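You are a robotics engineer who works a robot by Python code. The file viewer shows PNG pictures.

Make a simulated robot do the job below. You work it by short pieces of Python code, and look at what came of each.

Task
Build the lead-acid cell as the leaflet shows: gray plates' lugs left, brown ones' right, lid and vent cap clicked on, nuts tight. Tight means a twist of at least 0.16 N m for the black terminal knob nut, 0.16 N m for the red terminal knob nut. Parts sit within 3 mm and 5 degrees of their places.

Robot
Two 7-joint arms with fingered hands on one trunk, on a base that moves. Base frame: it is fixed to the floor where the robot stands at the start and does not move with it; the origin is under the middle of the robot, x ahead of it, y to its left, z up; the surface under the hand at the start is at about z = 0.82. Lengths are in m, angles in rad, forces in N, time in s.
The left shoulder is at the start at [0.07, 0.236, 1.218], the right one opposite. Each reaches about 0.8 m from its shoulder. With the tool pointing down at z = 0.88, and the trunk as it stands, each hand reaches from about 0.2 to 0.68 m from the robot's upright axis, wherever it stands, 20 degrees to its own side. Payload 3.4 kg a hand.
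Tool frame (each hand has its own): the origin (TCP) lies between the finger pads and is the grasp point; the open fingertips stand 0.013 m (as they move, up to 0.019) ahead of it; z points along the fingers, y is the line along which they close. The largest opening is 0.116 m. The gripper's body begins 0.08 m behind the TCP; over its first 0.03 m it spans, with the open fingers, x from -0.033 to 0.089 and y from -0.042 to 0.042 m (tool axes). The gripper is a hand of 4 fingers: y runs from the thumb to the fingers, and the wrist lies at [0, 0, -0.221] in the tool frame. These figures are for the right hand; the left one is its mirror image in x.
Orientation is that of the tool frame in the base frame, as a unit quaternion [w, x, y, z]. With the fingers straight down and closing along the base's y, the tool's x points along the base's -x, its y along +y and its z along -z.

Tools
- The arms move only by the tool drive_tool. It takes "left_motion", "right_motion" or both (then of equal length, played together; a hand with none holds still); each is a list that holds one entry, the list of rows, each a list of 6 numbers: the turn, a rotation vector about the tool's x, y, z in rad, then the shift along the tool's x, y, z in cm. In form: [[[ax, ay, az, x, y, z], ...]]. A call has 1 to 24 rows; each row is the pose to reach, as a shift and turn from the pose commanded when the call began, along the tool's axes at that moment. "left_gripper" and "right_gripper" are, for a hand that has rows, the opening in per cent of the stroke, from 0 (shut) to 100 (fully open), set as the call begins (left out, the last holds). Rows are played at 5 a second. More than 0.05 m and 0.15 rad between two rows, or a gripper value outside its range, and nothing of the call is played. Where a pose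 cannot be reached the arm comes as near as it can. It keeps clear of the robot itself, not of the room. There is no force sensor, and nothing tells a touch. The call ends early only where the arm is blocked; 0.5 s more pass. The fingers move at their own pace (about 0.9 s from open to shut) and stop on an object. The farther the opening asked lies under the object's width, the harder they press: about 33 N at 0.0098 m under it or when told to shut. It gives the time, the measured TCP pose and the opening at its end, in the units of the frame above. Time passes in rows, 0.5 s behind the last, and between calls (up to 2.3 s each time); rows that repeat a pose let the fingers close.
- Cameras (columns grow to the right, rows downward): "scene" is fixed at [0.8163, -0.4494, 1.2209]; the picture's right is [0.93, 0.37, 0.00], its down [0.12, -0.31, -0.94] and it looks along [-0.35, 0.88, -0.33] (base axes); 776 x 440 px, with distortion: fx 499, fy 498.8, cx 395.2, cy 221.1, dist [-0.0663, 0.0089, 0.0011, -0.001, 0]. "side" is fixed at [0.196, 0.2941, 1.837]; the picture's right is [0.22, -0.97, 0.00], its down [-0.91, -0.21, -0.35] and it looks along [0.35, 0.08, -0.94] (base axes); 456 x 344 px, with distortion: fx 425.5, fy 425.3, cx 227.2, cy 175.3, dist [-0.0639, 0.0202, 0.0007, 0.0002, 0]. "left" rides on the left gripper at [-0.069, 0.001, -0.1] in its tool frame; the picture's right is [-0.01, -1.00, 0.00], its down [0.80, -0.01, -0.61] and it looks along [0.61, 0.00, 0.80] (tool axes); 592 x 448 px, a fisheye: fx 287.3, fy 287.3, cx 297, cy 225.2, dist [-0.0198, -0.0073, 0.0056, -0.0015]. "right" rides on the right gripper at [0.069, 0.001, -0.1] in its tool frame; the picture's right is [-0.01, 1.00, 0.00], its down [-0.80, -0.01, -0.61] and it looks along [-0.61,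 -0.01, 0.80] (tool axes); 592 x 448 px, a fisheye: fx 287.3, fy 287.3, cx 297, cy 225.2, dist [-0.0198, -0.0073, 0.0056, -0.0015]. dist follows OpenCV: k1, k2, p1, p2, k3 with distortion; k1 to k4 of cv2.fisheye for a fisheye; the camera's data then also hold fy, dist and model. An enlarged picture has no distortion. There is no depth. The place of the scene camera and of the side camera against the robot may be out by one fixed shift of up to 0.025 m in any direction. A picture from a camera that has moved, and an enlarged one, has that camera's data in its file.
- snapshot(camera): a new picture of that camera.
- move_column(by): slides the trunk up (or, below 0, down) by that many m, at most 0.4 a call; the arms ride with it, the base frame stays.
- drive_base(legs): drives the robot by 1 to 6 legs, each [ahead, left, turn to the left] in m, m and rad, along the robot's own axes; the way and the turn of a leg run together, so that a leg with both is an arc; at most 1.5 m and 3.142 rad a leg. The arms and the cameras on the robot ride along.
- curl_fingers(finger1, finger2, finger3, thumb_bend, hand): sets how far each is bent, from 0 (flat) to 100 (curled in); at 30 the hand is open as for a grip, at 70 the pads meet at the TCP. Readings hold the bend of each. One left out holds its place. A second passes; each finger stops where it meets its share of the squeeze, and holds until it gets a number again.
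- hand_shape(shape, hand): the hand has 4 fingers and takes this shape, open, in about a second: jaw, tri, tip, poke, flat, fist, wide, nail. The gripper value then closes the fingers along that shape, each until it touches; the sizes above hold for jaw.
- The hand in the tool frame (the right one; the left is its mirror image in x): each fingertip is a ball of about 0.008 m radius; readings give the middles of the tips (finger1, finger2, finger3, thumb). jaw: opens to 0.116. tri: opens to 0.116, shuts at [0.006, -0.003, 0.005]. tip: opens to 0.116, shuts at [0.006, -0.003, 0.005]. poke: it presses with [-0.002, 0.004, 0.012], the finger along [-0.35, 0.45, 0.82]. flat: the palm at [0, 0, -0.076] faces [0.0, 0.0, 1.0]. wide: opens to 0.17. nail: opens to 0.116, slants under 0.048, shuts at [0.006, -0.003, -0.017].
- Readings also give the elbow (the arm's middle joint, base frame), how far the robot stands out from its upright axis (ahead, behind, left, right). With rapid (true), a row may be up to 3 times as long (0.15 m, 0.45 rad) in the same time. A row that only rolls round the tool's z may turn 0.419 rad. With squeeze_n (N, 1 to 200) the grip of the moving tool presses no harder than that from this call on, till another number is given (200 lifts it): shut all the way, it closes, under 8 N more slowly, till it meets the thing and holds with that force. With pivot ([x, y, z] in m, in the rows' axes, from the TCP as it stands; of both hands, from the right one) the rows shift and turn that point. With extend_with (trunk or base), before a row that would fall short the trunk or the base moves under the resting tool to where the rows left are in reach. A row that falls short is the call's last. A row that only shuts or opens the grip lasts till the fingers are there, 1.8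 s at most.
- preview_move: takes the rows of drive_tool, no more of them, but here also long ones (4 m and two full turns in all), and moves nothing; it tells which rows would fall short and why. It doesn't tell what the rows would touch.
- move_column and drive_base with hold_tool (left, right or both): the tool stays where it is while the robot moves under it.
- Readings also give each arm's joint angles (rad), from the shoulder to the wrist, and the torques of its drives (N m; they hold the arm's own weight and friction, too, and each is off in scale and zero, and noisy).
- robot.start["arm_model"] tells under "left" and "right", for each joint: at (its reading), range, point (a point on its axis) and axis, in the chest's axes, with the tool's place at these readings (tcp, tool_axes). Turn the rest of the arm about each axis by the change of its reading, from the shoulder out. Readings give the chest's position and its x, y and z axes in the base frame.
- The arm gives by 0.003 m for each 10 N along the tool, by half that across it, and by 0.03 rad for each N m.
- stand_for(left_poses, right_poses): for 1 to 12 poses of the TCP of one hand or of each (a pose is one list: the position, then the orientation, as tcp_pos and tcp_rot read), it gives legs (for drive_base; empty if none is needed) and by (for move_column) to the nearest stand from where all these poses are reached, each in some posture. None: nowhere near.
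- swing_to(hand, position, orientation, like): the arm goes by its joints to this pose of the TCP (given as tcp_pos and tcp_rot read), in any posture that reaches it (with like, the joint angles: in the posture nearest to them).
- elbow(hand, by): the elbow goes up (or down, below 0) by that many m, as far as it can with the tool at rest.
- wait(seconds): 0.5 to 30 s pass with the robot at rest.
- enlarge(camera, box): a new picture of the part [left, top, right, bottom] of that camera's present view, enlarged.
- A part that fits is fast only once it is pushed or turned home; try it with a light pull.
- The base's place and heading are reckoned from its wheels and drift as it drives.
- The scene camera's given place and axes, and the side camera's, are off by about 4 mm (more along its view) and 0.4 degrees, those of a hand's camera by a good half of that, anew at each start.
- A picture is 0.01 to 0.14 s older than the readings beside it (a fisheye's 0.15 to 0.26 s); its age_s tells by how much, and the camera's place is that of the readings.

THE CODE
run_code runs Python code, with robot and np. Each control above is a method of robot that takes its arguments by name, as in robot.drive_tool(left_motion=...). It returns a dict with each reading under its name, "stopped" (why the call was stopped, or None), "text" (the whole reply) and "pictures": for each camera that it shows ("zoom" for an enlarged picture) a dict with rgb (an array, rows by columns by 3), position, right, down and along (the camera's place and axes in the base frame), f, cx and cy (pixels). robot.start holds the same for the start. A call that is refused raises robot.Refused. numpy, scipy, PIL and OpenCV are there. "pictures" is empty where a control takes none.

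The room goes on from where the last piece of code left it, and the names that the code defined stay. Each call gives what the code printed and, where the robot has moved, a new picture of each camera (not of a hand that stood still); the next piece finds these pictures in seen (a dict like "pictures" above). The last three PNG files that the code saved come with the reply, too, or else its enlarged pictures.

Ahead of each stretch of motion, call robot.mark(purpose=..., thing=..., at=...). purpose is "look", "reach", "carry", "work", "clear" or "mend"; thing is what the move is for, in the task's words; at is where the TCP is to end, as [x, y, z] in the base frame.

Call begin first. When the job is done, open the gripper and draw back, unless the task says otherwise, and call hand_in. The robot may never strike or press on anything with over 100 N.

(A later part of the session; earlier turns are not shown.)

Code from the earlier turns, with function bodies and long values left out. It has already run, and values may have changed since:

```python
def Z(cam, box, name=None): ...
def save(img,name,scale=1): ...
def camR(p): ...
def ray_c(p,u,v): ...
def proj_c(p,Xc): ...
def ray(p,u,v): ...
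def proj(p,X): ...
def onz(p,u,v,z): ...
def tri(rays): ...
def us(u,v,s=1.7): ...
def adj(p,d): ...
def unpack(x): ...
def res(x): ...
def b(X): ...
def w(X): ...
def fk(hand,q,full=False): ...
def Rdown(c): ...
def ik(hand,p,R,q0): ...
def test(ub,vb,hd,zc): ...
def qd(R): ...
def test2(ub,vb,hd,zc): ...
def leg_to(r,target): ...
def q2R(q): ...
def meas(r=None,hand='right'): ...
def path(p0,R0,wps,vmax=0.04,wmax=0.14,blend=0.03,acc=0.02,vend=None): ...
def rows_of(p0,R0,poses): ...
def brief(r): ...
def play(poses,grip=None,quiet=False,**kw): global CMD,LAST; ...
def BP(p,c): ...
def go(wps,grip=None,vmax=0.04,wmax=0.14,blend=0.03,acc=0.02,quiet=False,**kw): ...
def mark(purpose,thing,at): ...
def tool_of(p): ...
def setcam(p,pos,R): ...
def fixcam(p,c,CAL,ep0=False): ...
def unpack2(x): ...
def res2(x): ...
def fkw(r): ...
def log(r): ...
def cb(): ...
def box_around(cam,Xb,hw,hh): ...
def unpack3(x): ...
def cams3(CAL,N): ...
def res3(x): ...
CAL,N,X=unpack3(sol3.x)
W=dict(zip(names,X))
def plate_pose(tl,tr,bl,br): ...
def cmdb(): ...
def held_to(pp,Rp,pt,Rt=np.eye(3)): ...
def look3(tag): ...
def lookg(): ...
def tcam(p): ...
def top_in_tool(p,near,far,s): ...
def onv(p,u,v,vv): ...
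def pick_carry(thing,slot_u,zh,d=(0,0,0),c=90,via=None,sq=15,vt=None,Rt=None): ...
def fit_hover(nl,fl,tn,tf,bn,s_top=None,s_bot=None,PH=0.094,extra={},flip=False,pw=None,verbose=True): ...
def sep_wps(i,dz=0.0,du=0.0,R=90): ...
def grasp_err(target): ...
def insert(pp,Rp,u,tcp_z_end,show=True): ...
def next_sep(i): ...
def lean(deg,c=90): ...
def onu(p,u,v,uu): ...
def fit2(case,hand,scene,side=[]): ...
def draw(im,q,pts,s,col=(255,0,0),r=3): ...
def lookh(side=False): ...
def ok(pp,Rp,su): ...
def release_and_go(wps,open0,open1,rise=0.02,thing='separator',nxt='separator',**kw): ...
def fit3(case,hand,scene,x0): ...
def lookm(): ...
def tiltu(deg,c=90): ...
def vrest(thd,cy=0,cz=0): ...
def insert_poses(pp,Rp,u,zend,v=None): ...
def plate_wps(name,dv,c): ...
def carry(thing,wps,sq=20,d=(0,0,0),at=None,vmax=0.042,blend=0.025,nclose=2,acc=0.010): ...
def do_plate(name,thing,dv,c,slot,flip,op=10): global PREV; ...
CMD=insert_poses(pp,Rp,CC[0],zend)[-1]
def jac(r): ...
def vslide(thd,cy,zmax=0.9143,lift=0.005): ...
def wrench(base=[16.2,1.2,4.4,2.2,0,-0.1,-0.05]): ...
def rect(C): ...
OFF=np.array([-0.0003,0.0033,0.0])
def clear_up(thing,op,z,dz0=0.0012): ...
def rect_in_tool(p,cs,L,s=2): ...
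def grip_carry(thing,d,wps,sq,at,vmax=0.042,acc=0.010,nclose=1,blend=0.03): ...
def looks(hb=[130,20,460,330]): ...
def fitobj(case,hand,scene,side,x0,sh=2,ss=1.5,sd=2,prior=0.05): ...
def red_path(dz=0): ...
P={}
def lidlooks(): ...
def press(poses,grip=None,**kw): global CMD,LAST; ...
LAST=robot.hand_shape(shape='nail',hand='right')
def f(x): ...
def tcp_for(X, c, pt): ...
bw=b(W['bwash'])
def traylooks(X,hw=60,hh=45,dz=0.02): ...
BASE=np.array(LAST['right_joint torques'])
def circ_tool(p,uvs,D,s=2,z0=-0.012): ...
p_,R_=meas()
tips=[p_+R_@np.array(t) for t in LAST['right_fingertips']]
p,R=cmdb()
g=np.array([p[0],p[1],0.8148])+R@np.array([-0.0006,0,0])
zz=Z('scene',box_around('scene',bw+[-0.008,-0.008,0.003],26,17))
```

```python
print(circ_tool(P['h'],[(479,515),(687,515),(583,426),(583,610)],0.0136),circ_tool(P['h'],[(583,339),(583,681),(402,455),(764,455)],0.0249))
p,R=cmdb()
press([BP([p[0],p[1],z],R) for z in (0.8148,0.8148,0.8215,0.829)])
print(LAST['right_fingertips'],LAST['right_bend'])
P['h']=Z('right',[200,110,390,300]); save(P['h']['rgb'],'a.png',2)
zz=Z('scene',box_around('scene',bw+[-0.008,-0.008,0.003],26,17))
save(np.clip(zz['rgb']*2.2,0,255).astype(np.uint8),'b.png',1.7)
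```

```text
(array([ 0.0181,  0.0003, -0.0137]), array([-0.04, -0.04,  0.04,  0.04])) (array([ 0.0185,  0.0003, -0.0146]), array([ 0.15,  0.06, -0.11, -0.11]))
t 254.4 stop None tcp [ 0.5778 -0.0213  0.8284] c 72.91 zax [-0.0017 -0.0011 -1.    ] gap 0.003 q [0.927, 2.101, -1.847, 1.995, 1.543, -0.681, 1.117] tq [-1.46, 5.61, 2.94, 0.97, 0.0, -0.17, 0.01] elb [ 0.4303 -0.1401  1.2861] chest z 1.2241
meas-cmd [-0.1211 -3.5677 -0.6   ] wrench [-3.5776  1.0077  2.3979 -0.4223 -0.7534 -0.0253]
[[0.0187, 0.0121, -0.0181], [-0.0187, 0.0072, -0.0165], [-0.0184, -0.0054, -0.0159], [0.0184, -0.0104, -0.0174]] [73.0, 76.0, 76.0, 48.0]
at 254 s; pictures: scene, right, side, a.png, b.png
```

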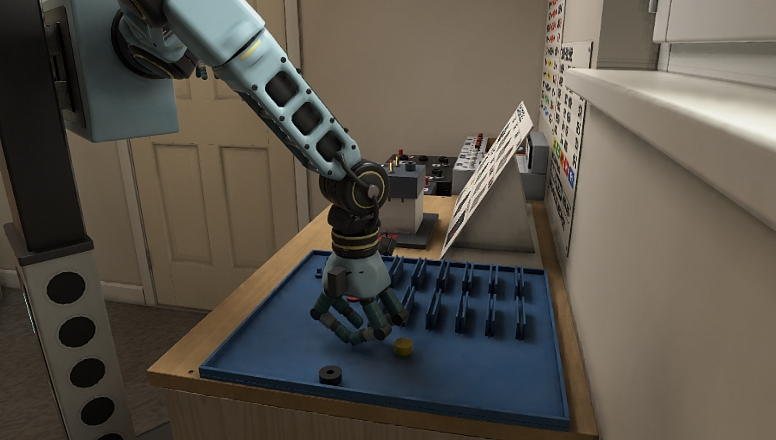

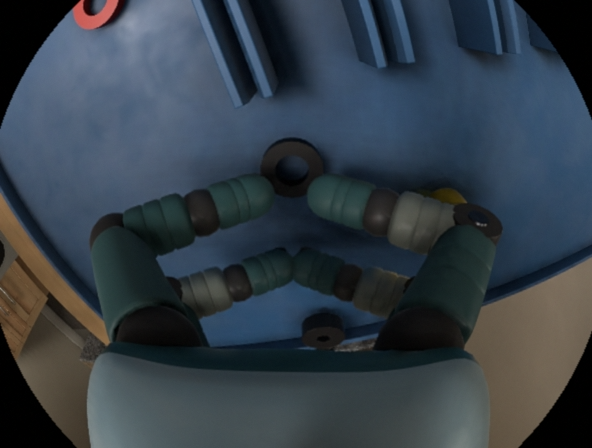

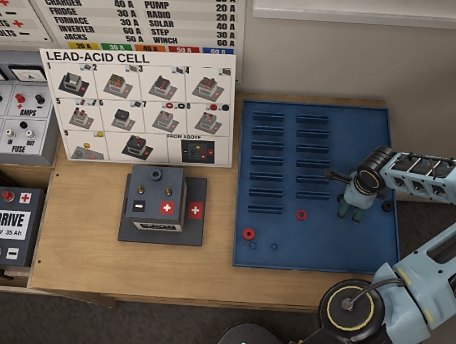

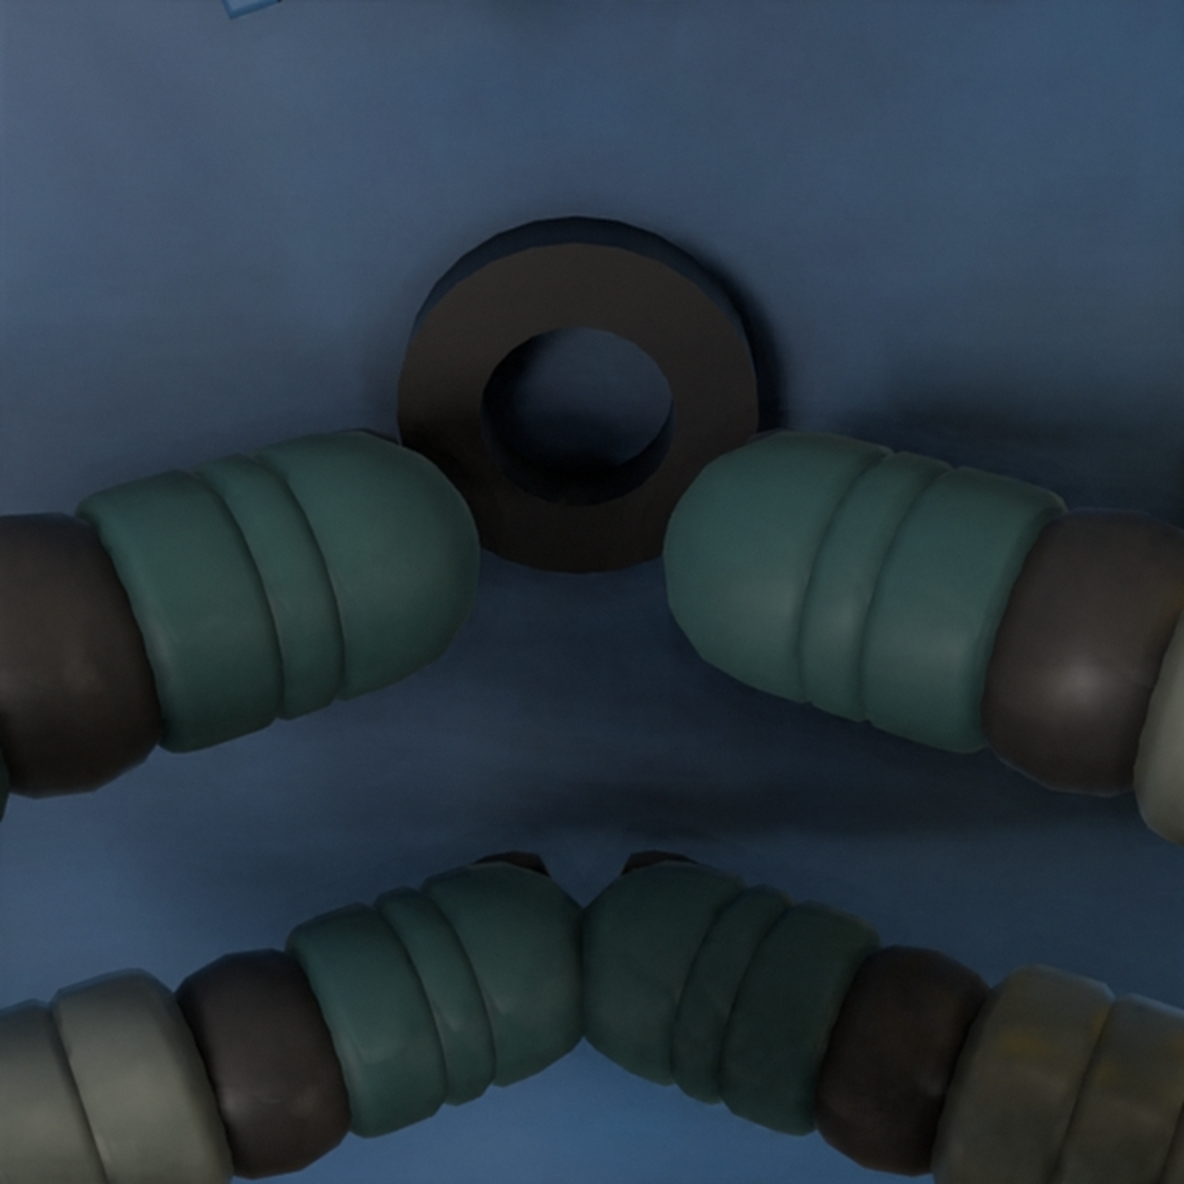

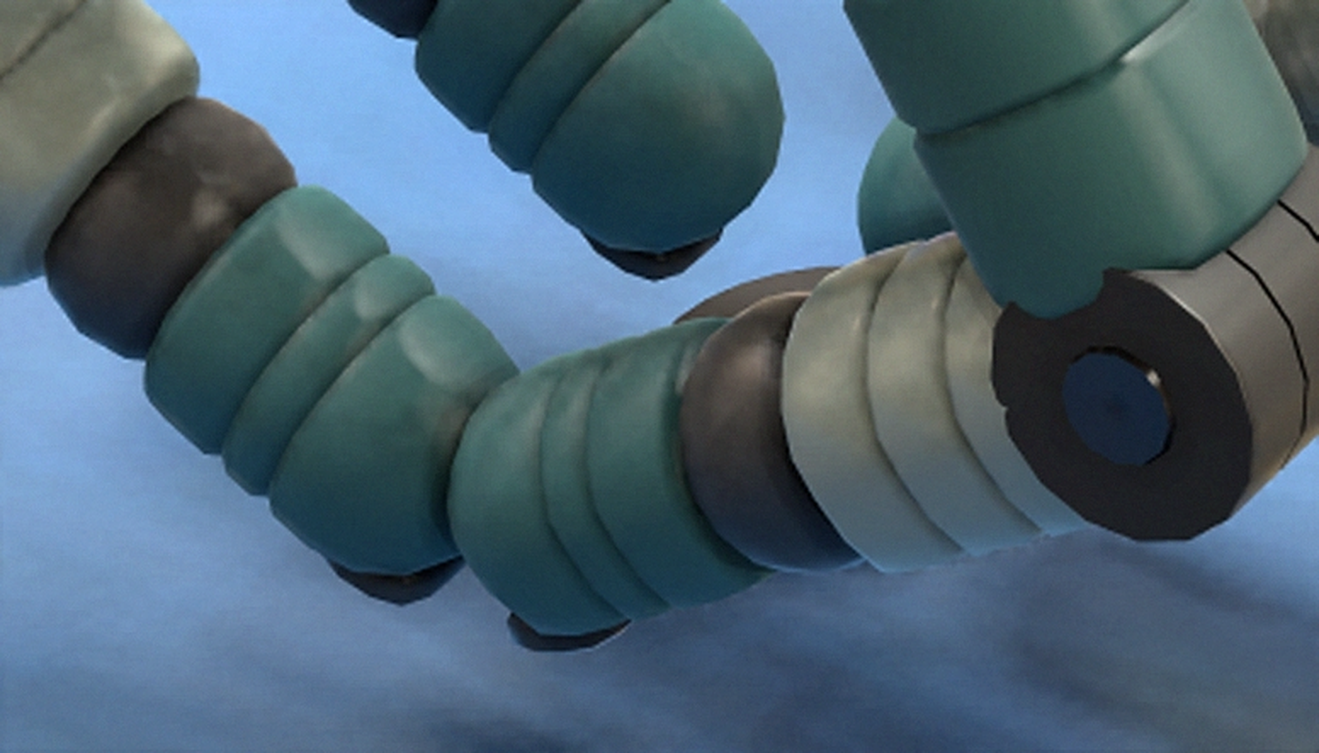

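```python
p,R=cmdb()
mark('mend','black washer',[p[0],p[1],0.8204])
press([BP([p[0],p[1],z],R) for z in (0.8285,0.826,0.822,0.8204)],grip=28)
print(LAST['right_fingertips'])
P['h']=Z('right',[200,110,390,300]); save(np.clip(P['h']['rgb']*1.8,0,255).astype(np.uint8),'a.png',2)
zz=Z('scene',box_around('scene',bw+[-0.008,-0.008,0.003],26,17))
save(np.clip(zz['rgb']*2.2,0,255).astype(np.uint8),'b.png',1.7)
print('cam tool',b(tool_of(P['h'])[0]))
```

```text
t 256.2 stop None tcp [ 0.5784 -0.0205  0.8197] c 72.91 zax [-0.0028  0.0006 -1.    ] gap 0.0321 q [0.923, 2.072, -1.864, 1.974, 1.534, -0.658, 1.133] tq [-1.29, 5.21, 2.48, 1.17, -0.06, 0.0, -0.05] elb [ 0.4323 -0.1379  1.285 ] chest z 1.2241
meas-cmd [ 0.5191 -2.7614 -0.7   ] wrench [-4.1012  0.7699  0.1951 -0.1199 -0.9885  0.03  ]
[[0.0189, 0.0237, -0.0171], [-0.0187, 0.0238, -0.0169], [-0.0191, -0.024, -0.0178], [0.0173, -0.0235, -0.0181]]
cam tool [ 0.5797 -0.0223  0.8199]
at 256 s; pictures: scene, right, side, a.png, b.png
```

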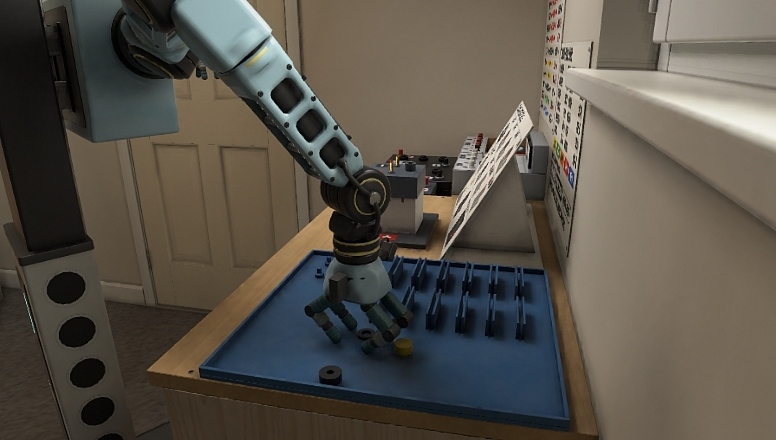

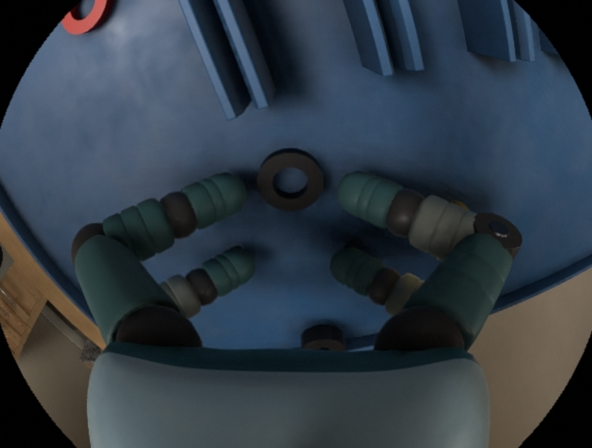

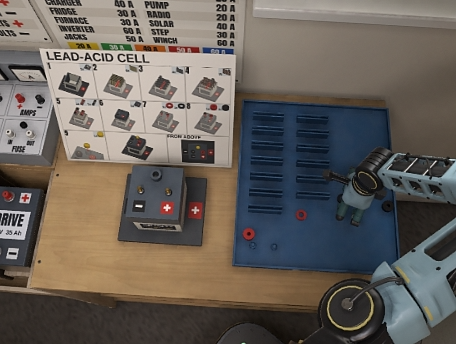

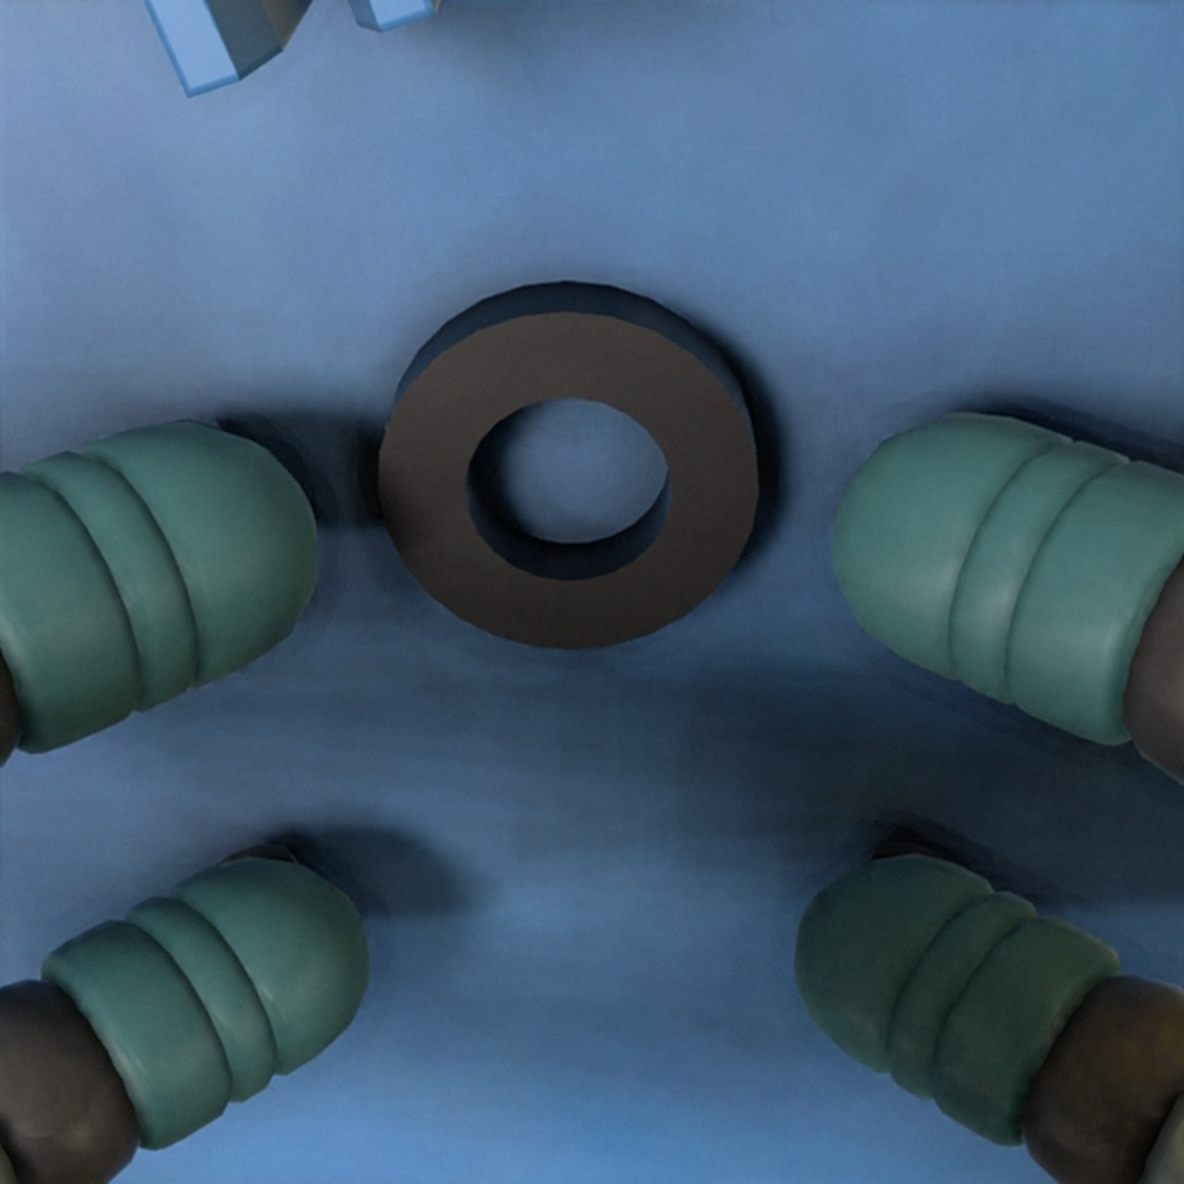

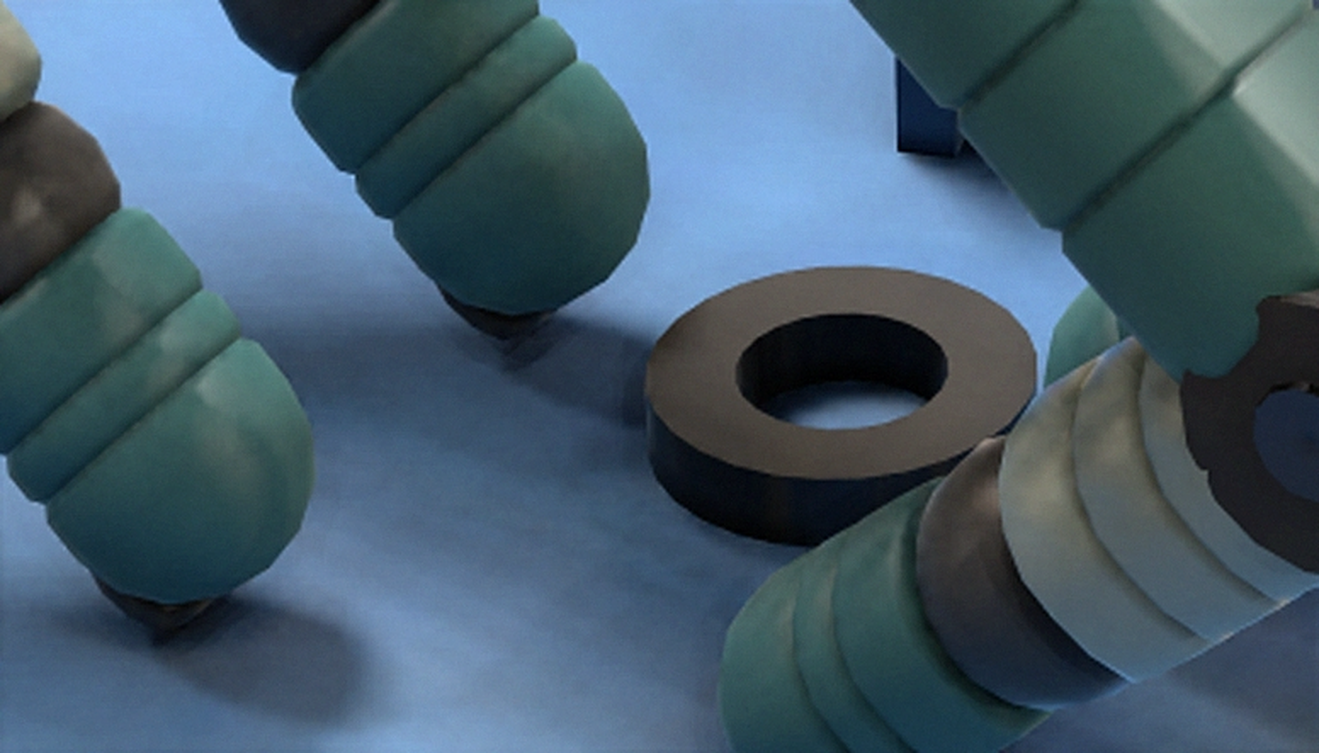

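```python
print(circ_tool(P['h'],[(378,478),(759,478),(568,312),(568,649)],0.0249))
print(circ_tool(P['h'],[(466,485),(672,485),(568,398),(568,580)],0.0135))
c=tcam(P['h'])
print('balls',onz(c,*us(192,546,2),-0.0172),onz(c,*us(958,540,2),-0.0172))
print('bw now',b(onz(adj(zz,CAL['S']),*us(842,372,1.7),0.8312)))
```

```text
(array([ 0.0192, -0.0007, -0.0117]), array([ 0.01,  0.01, -0.01, -0.01]))
(array([ 0.0192, -0.0006, -0.0117]), array([ 0.01,  0.01, -0.01, -0.01]))
balls [ 0.0185 -0.0244 -0.0172] [ 0.0186  0.024  -0.0172]
bw now [ 0.5836 -0.0024  0.8312]
at 256 s; pictures: none, as the robot has not moved
```

```python
p,R=cmdb(); p=p+R@np.array([0.0005,-0.0004,-0.0005])
press([BP(p,R)]*5,grip=0,squeeze_n=7); print(LAST['right_fingertips'],LAST['right_bend'])
def wl():
    P['h']=Z('right',[200,110,390,300]); save(np.clip(P['h']['rgb']*1.8,0,255).astype(np.uint8),'a.png',2)
    P['zz']=Z('scene',box_around('scene',bw+[-0.008,-0.008,0.003],26,17))
    save(np.clip(P['zz']['rgb']*2.2,0,255).astype(np.uint8),'b.png',1.7)
    print('cam tool',b(tool_of(P['h'])[0]))
wl()
```

```text
t 258.3 stop None tcp [ 0.5778 -0.02    0.8209] c 72.91 zax [-0.0017 -0.0011 -1.    ] gap 0.008 q [0.923, 2.075, -1.864, 1.977, 1.532, -0.658, 1.133] tq [-1.55, 5.62, 2.43, 0.88, 0.08, -0.13, -0.04] elb [ 0.4323 -0.1379  1.285 ] chest z 1.2241
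meas-cmd [ 0.13   -2.8476  0.    ] wrench [-3.421  -0.3834  1.1484  0.1208 -0.5958  0.0236]
[[0.0186, 0.0144, -0.0172], [-0.0191, 0.0054, -0.0179], [-0.0189, -0.006, -0.0179], [0.0177, -0.0138, -0.0182]] [71.0, 77.0, 76.0, 48.0]
cam tool [ 0.5788 -0.0211  0.8216]
at 258 s; pictures: scene, right, side, a.png, b.png
```

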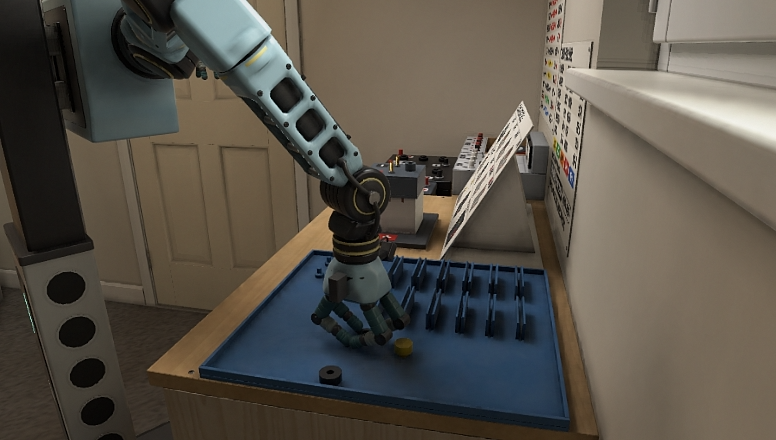

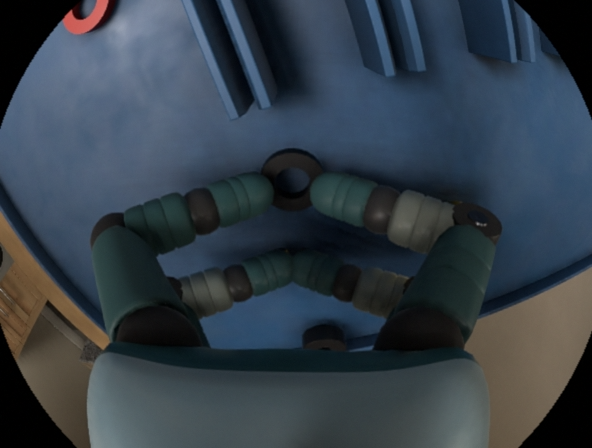

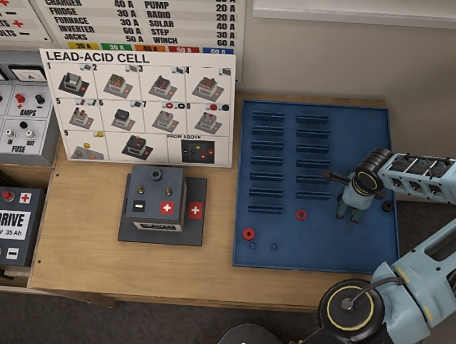

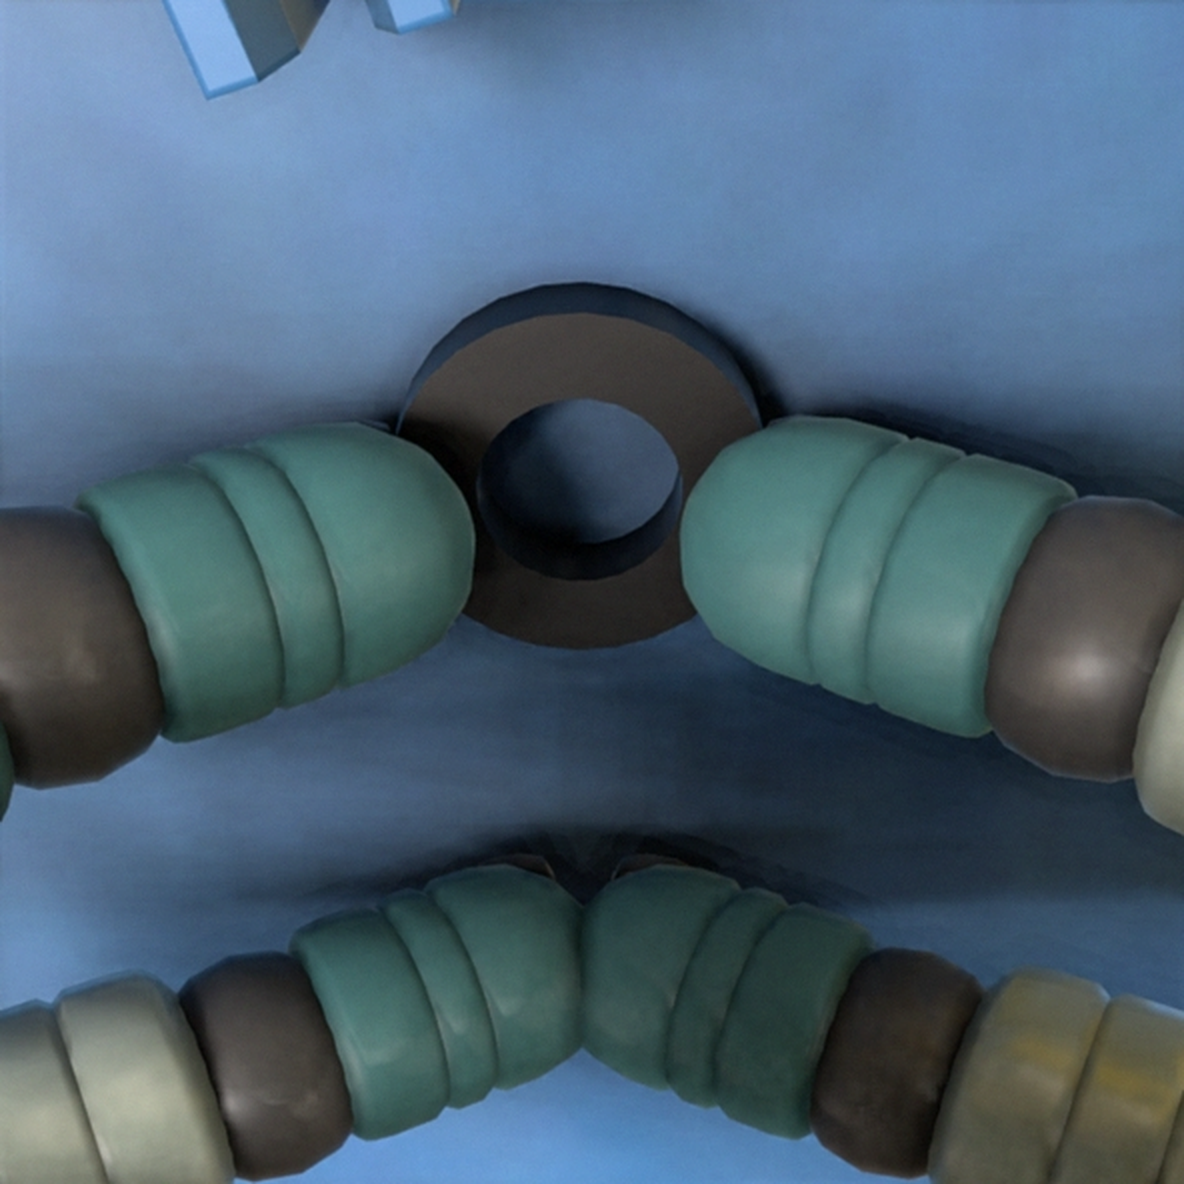

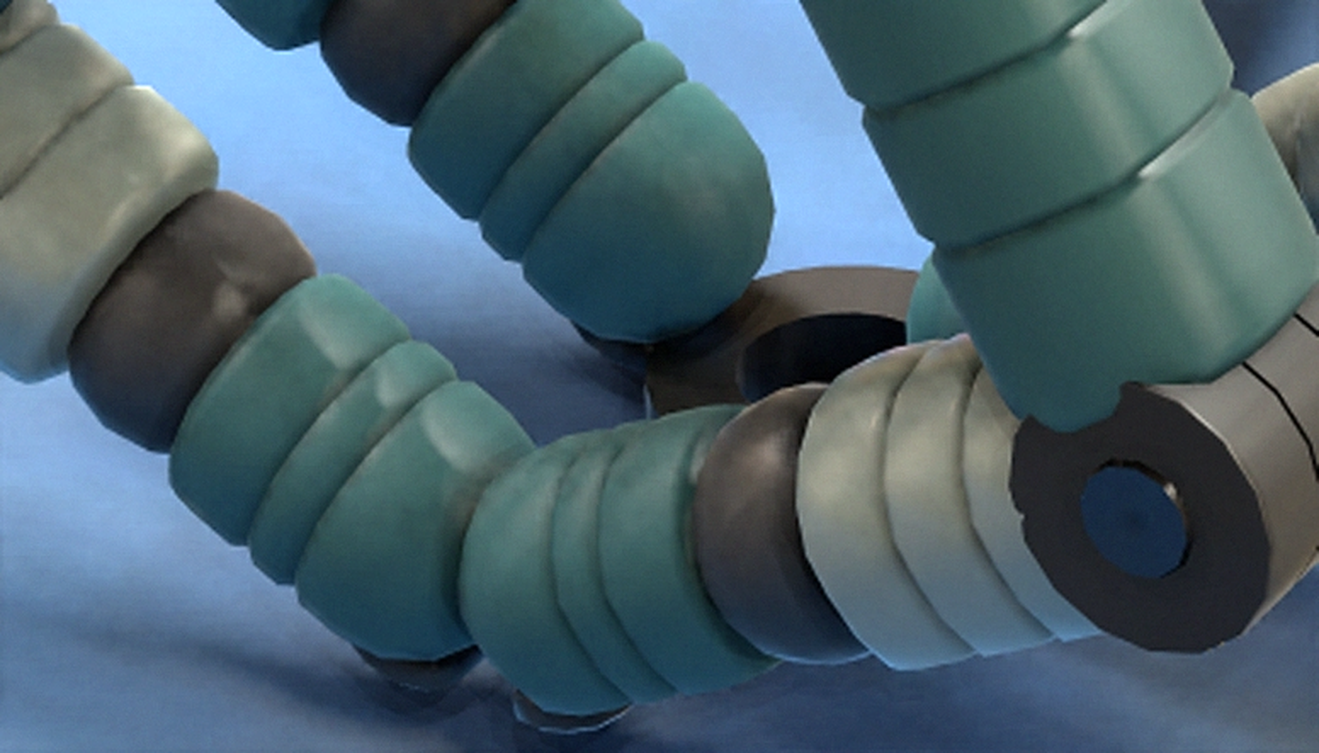

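```python
p,R=cmdb()
mark('carry','black washer',[0.5297,0.479,0.953])
press([BP(p+[0,0,dz],R) for dz in (0.001,0.0025,0.005,0.009)]); print(LAST['right_fingertips'],LAST['right_bend'])
wl()
```

```text
t 259.5 stop None tcp [ 0.5781 -0.0192  0.8283] c 72.91 zax [-0.0017 -0.0011 -1.    ] gap 0.0075 q [0.922, 2.101, -1.841, 1.998, 1.541, -0.679, 1.124] tq [-1.65, 5.58, 2.78, 0.95, 0.16, -0.19, -0.11] elb [ 0.4262 -0.1408  1.2903] chest z 1.2241
meas-cmd [ 0.4742 -1.9923 -1.6   ] wrench [-2.8985 -0.0614  2.2691  0.0133 -0.2963  0.0969]
[[0.0191, 0.0154, -0.0171], [-0.0191, 0.0054, -0.0179], [-0.0189, -0.006, -0.0179], [0.0177, -0.0138, -0.0182]] [71.0, 77.0, 76.0, 48.0]
cam tool [ 0.5771 -0.0201  0.8298]
at 259 s; pictures: scene, right, side, a.png, b.png
```

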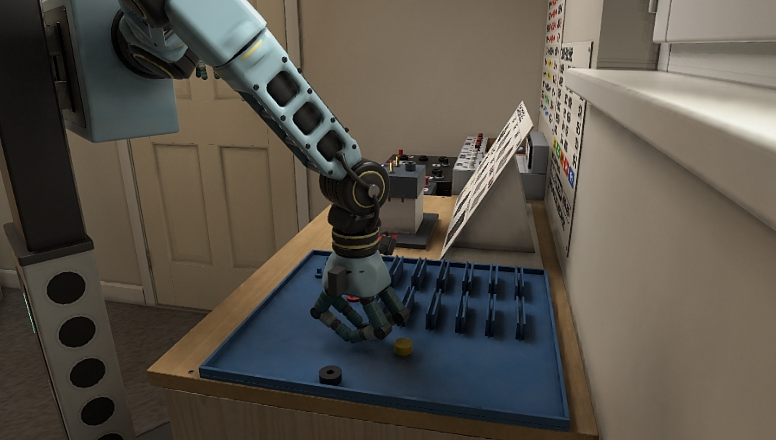

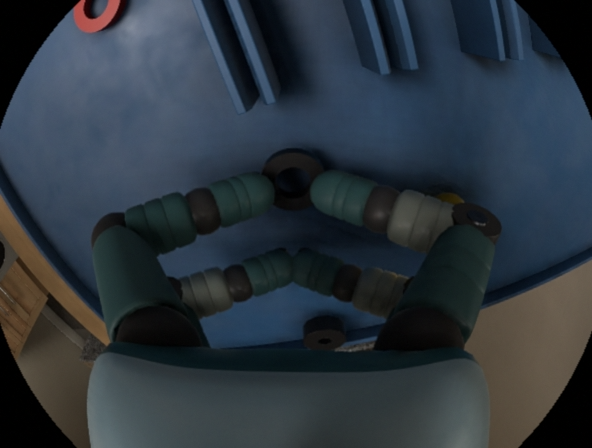

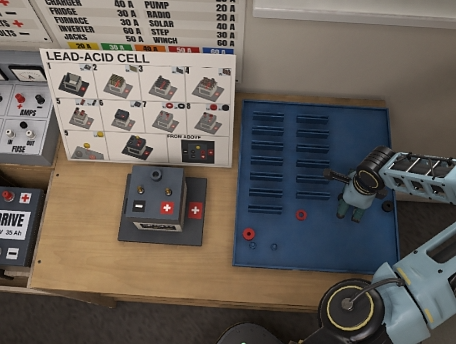

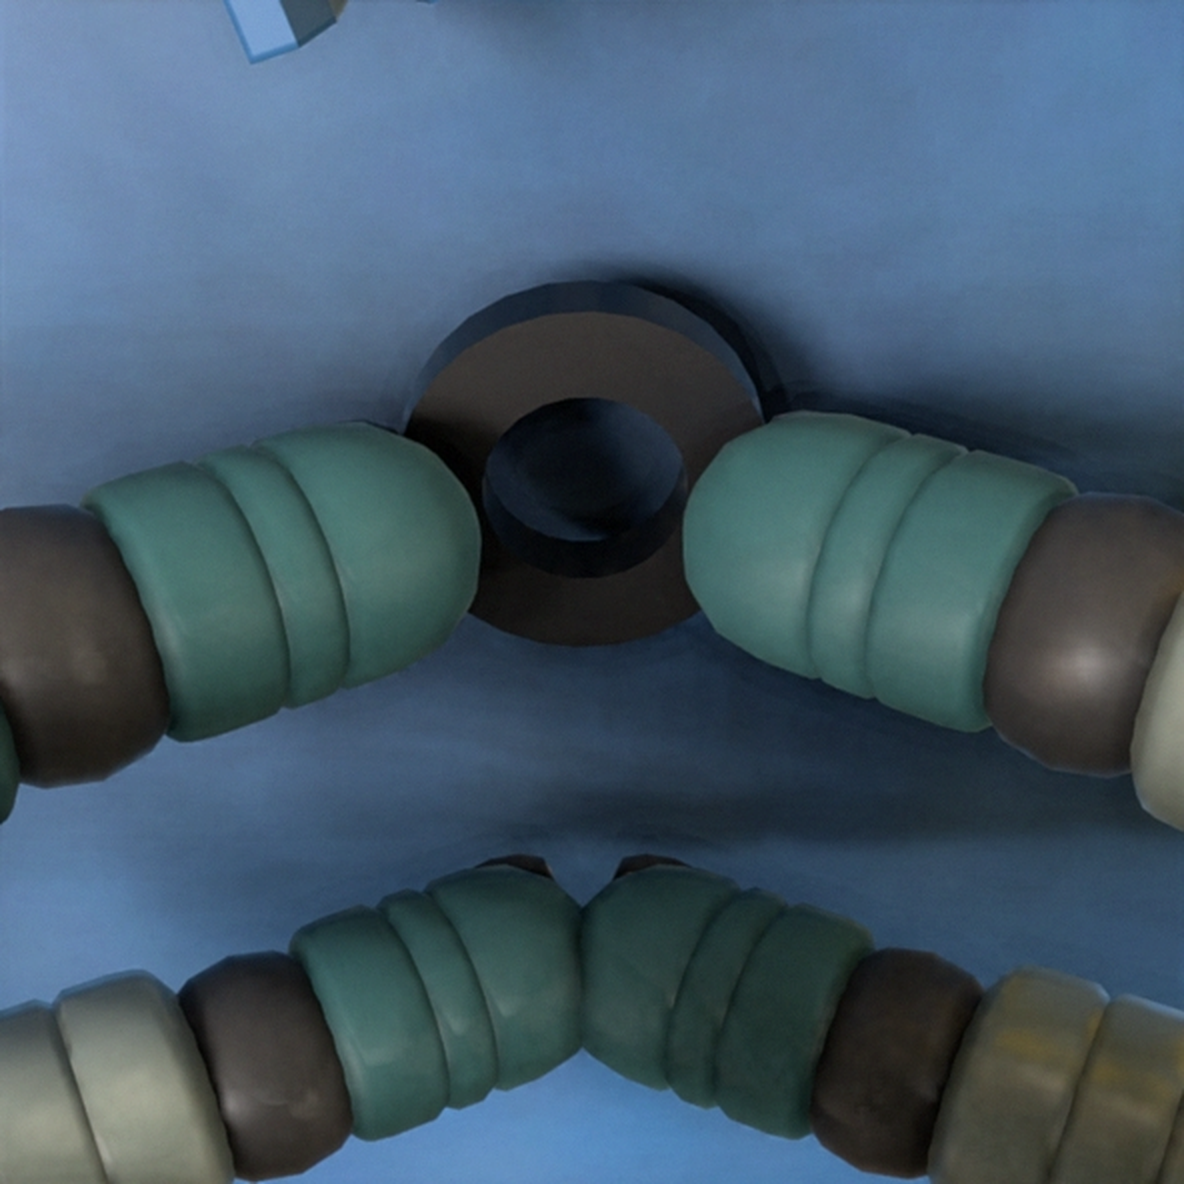

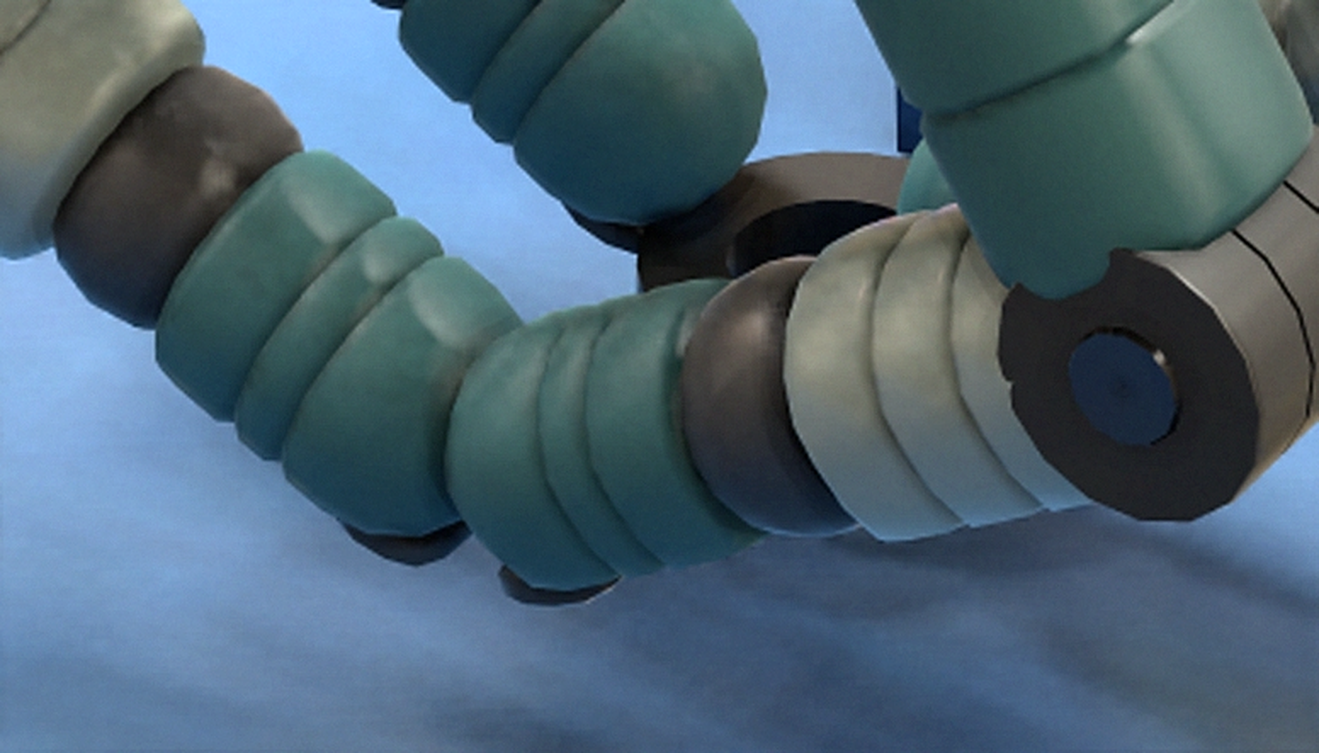

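```python
wt,_=circ_tool(P['h'],[(483,485),(686,485),(584,397),(584,578)],0.0135); print(wt)
from scipy.interpolate import CubicSpline
def curve(pts,n,ta=0.25,tb=0.3,rad=0.025):
    """n rows along a rounded polyline with eased speed"""
    pts=np.array(pts,float); S=np.r_[0,np.cumsum(np.linalg.norm(np.diff(pts,axis=0),axis=1))]
    t=np.linspace(0,1,2001); v=np.minimum(1,np.minimum(t/ta,(1-t)/tb)); s=np.cumsum(v); s=s/s[-1]*S[-1]
    out=[]
    for i in range(1,n+1):
        si=np.interp(i/n,t,s); h=min(rad,si,S[-1]-si)
        ss=np.linspace(si-h,si+h,15); out.append([np.interp(ss,S,pts[:,k]).mean() for k in range(3)])
    return np.array(out)
def heading():
    R=cmdb()[1]; return np.degrees(np.arctan2(R[1,0],R[0,0]))%360
p,R=cmdb(); S0=p+R@wt; PB=b(W['postB']); PR=b(W['postR'])
E=np.array([PB[0],PB[1],0.994])+OFF
X=curve([S0,S0+[0,0.003,0.045],[0.568,0.16,0.965],[0.543,0.34,1.02],E+[0,-0.008,0.024],E],24,ta=0.14,tb=0.3,rad=0.02)
th=heading()+np.degrees(np.cumsum([0,0.02,0.08,0.14]+[0.149]*18+[0.12,0.06]))
ps=[BP(tcp_for(x,c_,wt),c_) for x,c_ in zip(X,th)]
for x,c_ in zip(X,th): print(x,round(c_,1))
r=robot.preview_move(right_motion=[rows_of(*CMD,ps)]); print(r['text'].split('\n')[0])
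```

```text
[ 0.0187  0.0003 -0.0107]
[0.5834 0.0009 0.845 ] 73.0
[0.5834 0.0017 0.8582] 74.1
[0.5832 0.0057 0.8786] 78.7
[0.5814 0.0246 0.8962] 86.8
[0.5788 0.0509 0.9096] 95.3
[0.5762 0.0771 0.9229] 103.8
[0.5736 0.1034 0.9363] 112.4
[0.571  0.1297 0.9496] 120.9
[0.5683 0.1561 0.9624] 129.4
[0.5647 0.1837 0.9722] 138.0
[0.5608 0.2117 0.9808] 146.5
[0.5569 0.2398 0.9894] 155.0
[0.553  0.2678 0.9979] 163.6
[0.5491 0.2959 1.0065] 172.1
[0.5452 0.3239 1.015 ] 180.7
[0.5416 0.3525 1.0195] 189.2
[0.5381 0.3818 1.0193] 197.7
[0.535  0.4083 1.0188] 206.3
[0.5324 0.4307 1.0184] 214.8
[0.5305 0.4475 1.016 ] 223.3
[0.5296 0.4572 1.0095] 231.9
[0.5294 0.4618 1.0017] 240.4
[0.5294 0.4638 0.9959] 247.3
[0.5294 0.4644 0.994 ] 250.7
every row is in reach
at 259 s; pictures: scene, side
```

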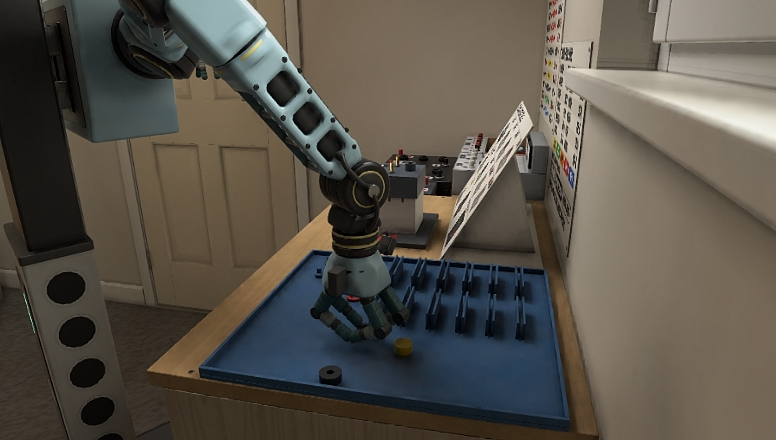

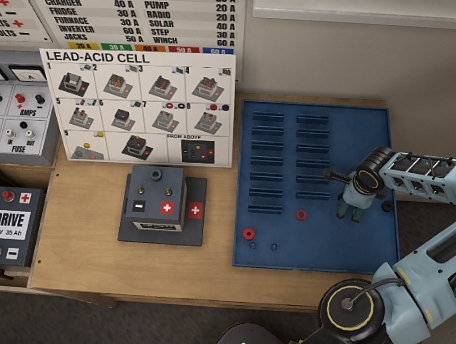

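```python
h0=P['h']['rgb'].copy()
LAST=robot.wait(seconds=1.5); print(LAST['right_fingertips'])
P['h']=Z('right',[200,110,390,300])
save(np.clip(np.hstack([h0[120:400,150:440],P['h']['rgb'][120:400,150:440]])*2.0,0,255).astype(np.uint8),'a.png',2.4)
```

```text
[[0.0191, 0.0154, -0.0171], [-0.0191, 0.0054, -0.0179], [-0.0189, -0.006, -0.0179], [0.0177, -0.0138, -0.0182]]
at 261 s; pictures: scene, side, a.png
```

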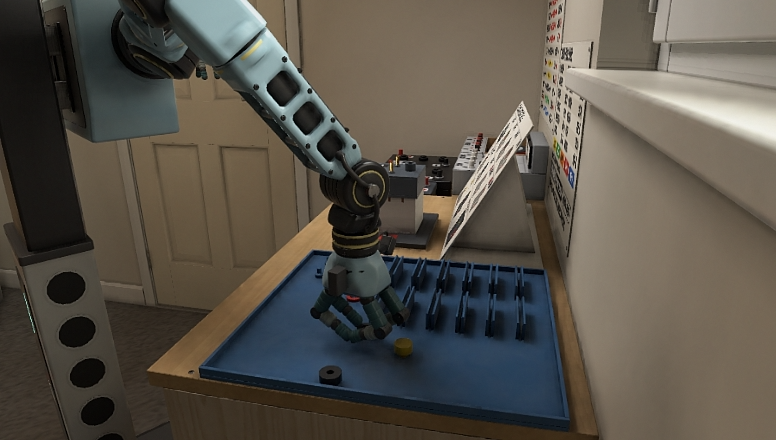

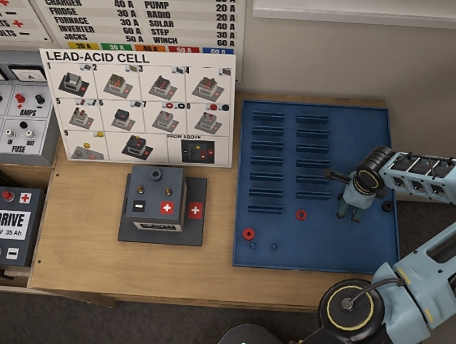

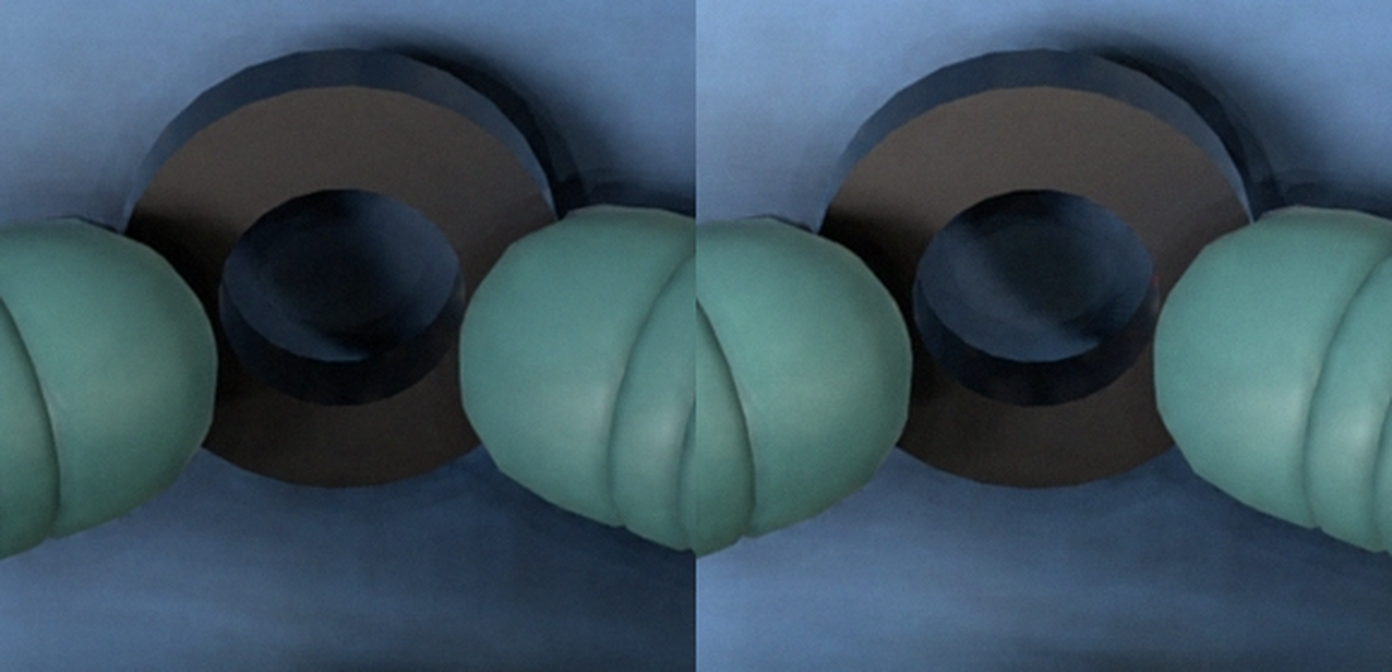

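```python
mark('carry','black washer',tcp_for([PB[0],PB[1],0.9647],250.7,wt))
play(ps); print(LAST['right_fingertips'])
def postlooks(PT,hb=[200,90,390,280]):
    P['h']=Z('right',hb); save(np.clip(P['h']['rgb']*1.3,0,255).astype(np.uint8),'a.png',2)
    P['hs']=Z('scene',box_around('scene',np.array(PT)+[0,0,-0.002],32,20)); save(np.clip(P['hs']['rgb']*1.5,0,255).astype(np.uint8),'b.png',1.5)
    P['hd']=Z('side',box_around('side',np.array(PT)+[0,0,-0.004],24,18)); save(P['hd']['rgb'],'c.png',2)
    print('cam tool',b(tool_of(P['h'])[0]),'minus cmd',b(tool_of(P['h'])[0]-CMD[0]))
postlooks(PB)
```

```text
t 267.0 stop None tcp [0.5359 0.4801 0.9847] c -109.69 zax [ 0.  0. -1.] gap 0.0075 q [1.285, 0.693, -1.213, 1.431, 1.328, -1.705, -1.154] tq [18.39, 1.51, 4.13, 2.86, 0.07, -0.21, -0.12] elb [0.5281 0.1771 1.1748] chest z 1.2272
[[0.0191, 0.0139, -0.018], [-0.0191, 0.0054, -0.0179], [-0.0189, -0.006, -0.0179], [0.0177, -0.0138, -0.0182]]
cam tool [0.5338 0.4788 0.9851] minus cmd [-0.0021 -0.0031  0.0017]
at 267 s; pictures: scene, right, side, a.png, b.png, c.png
```

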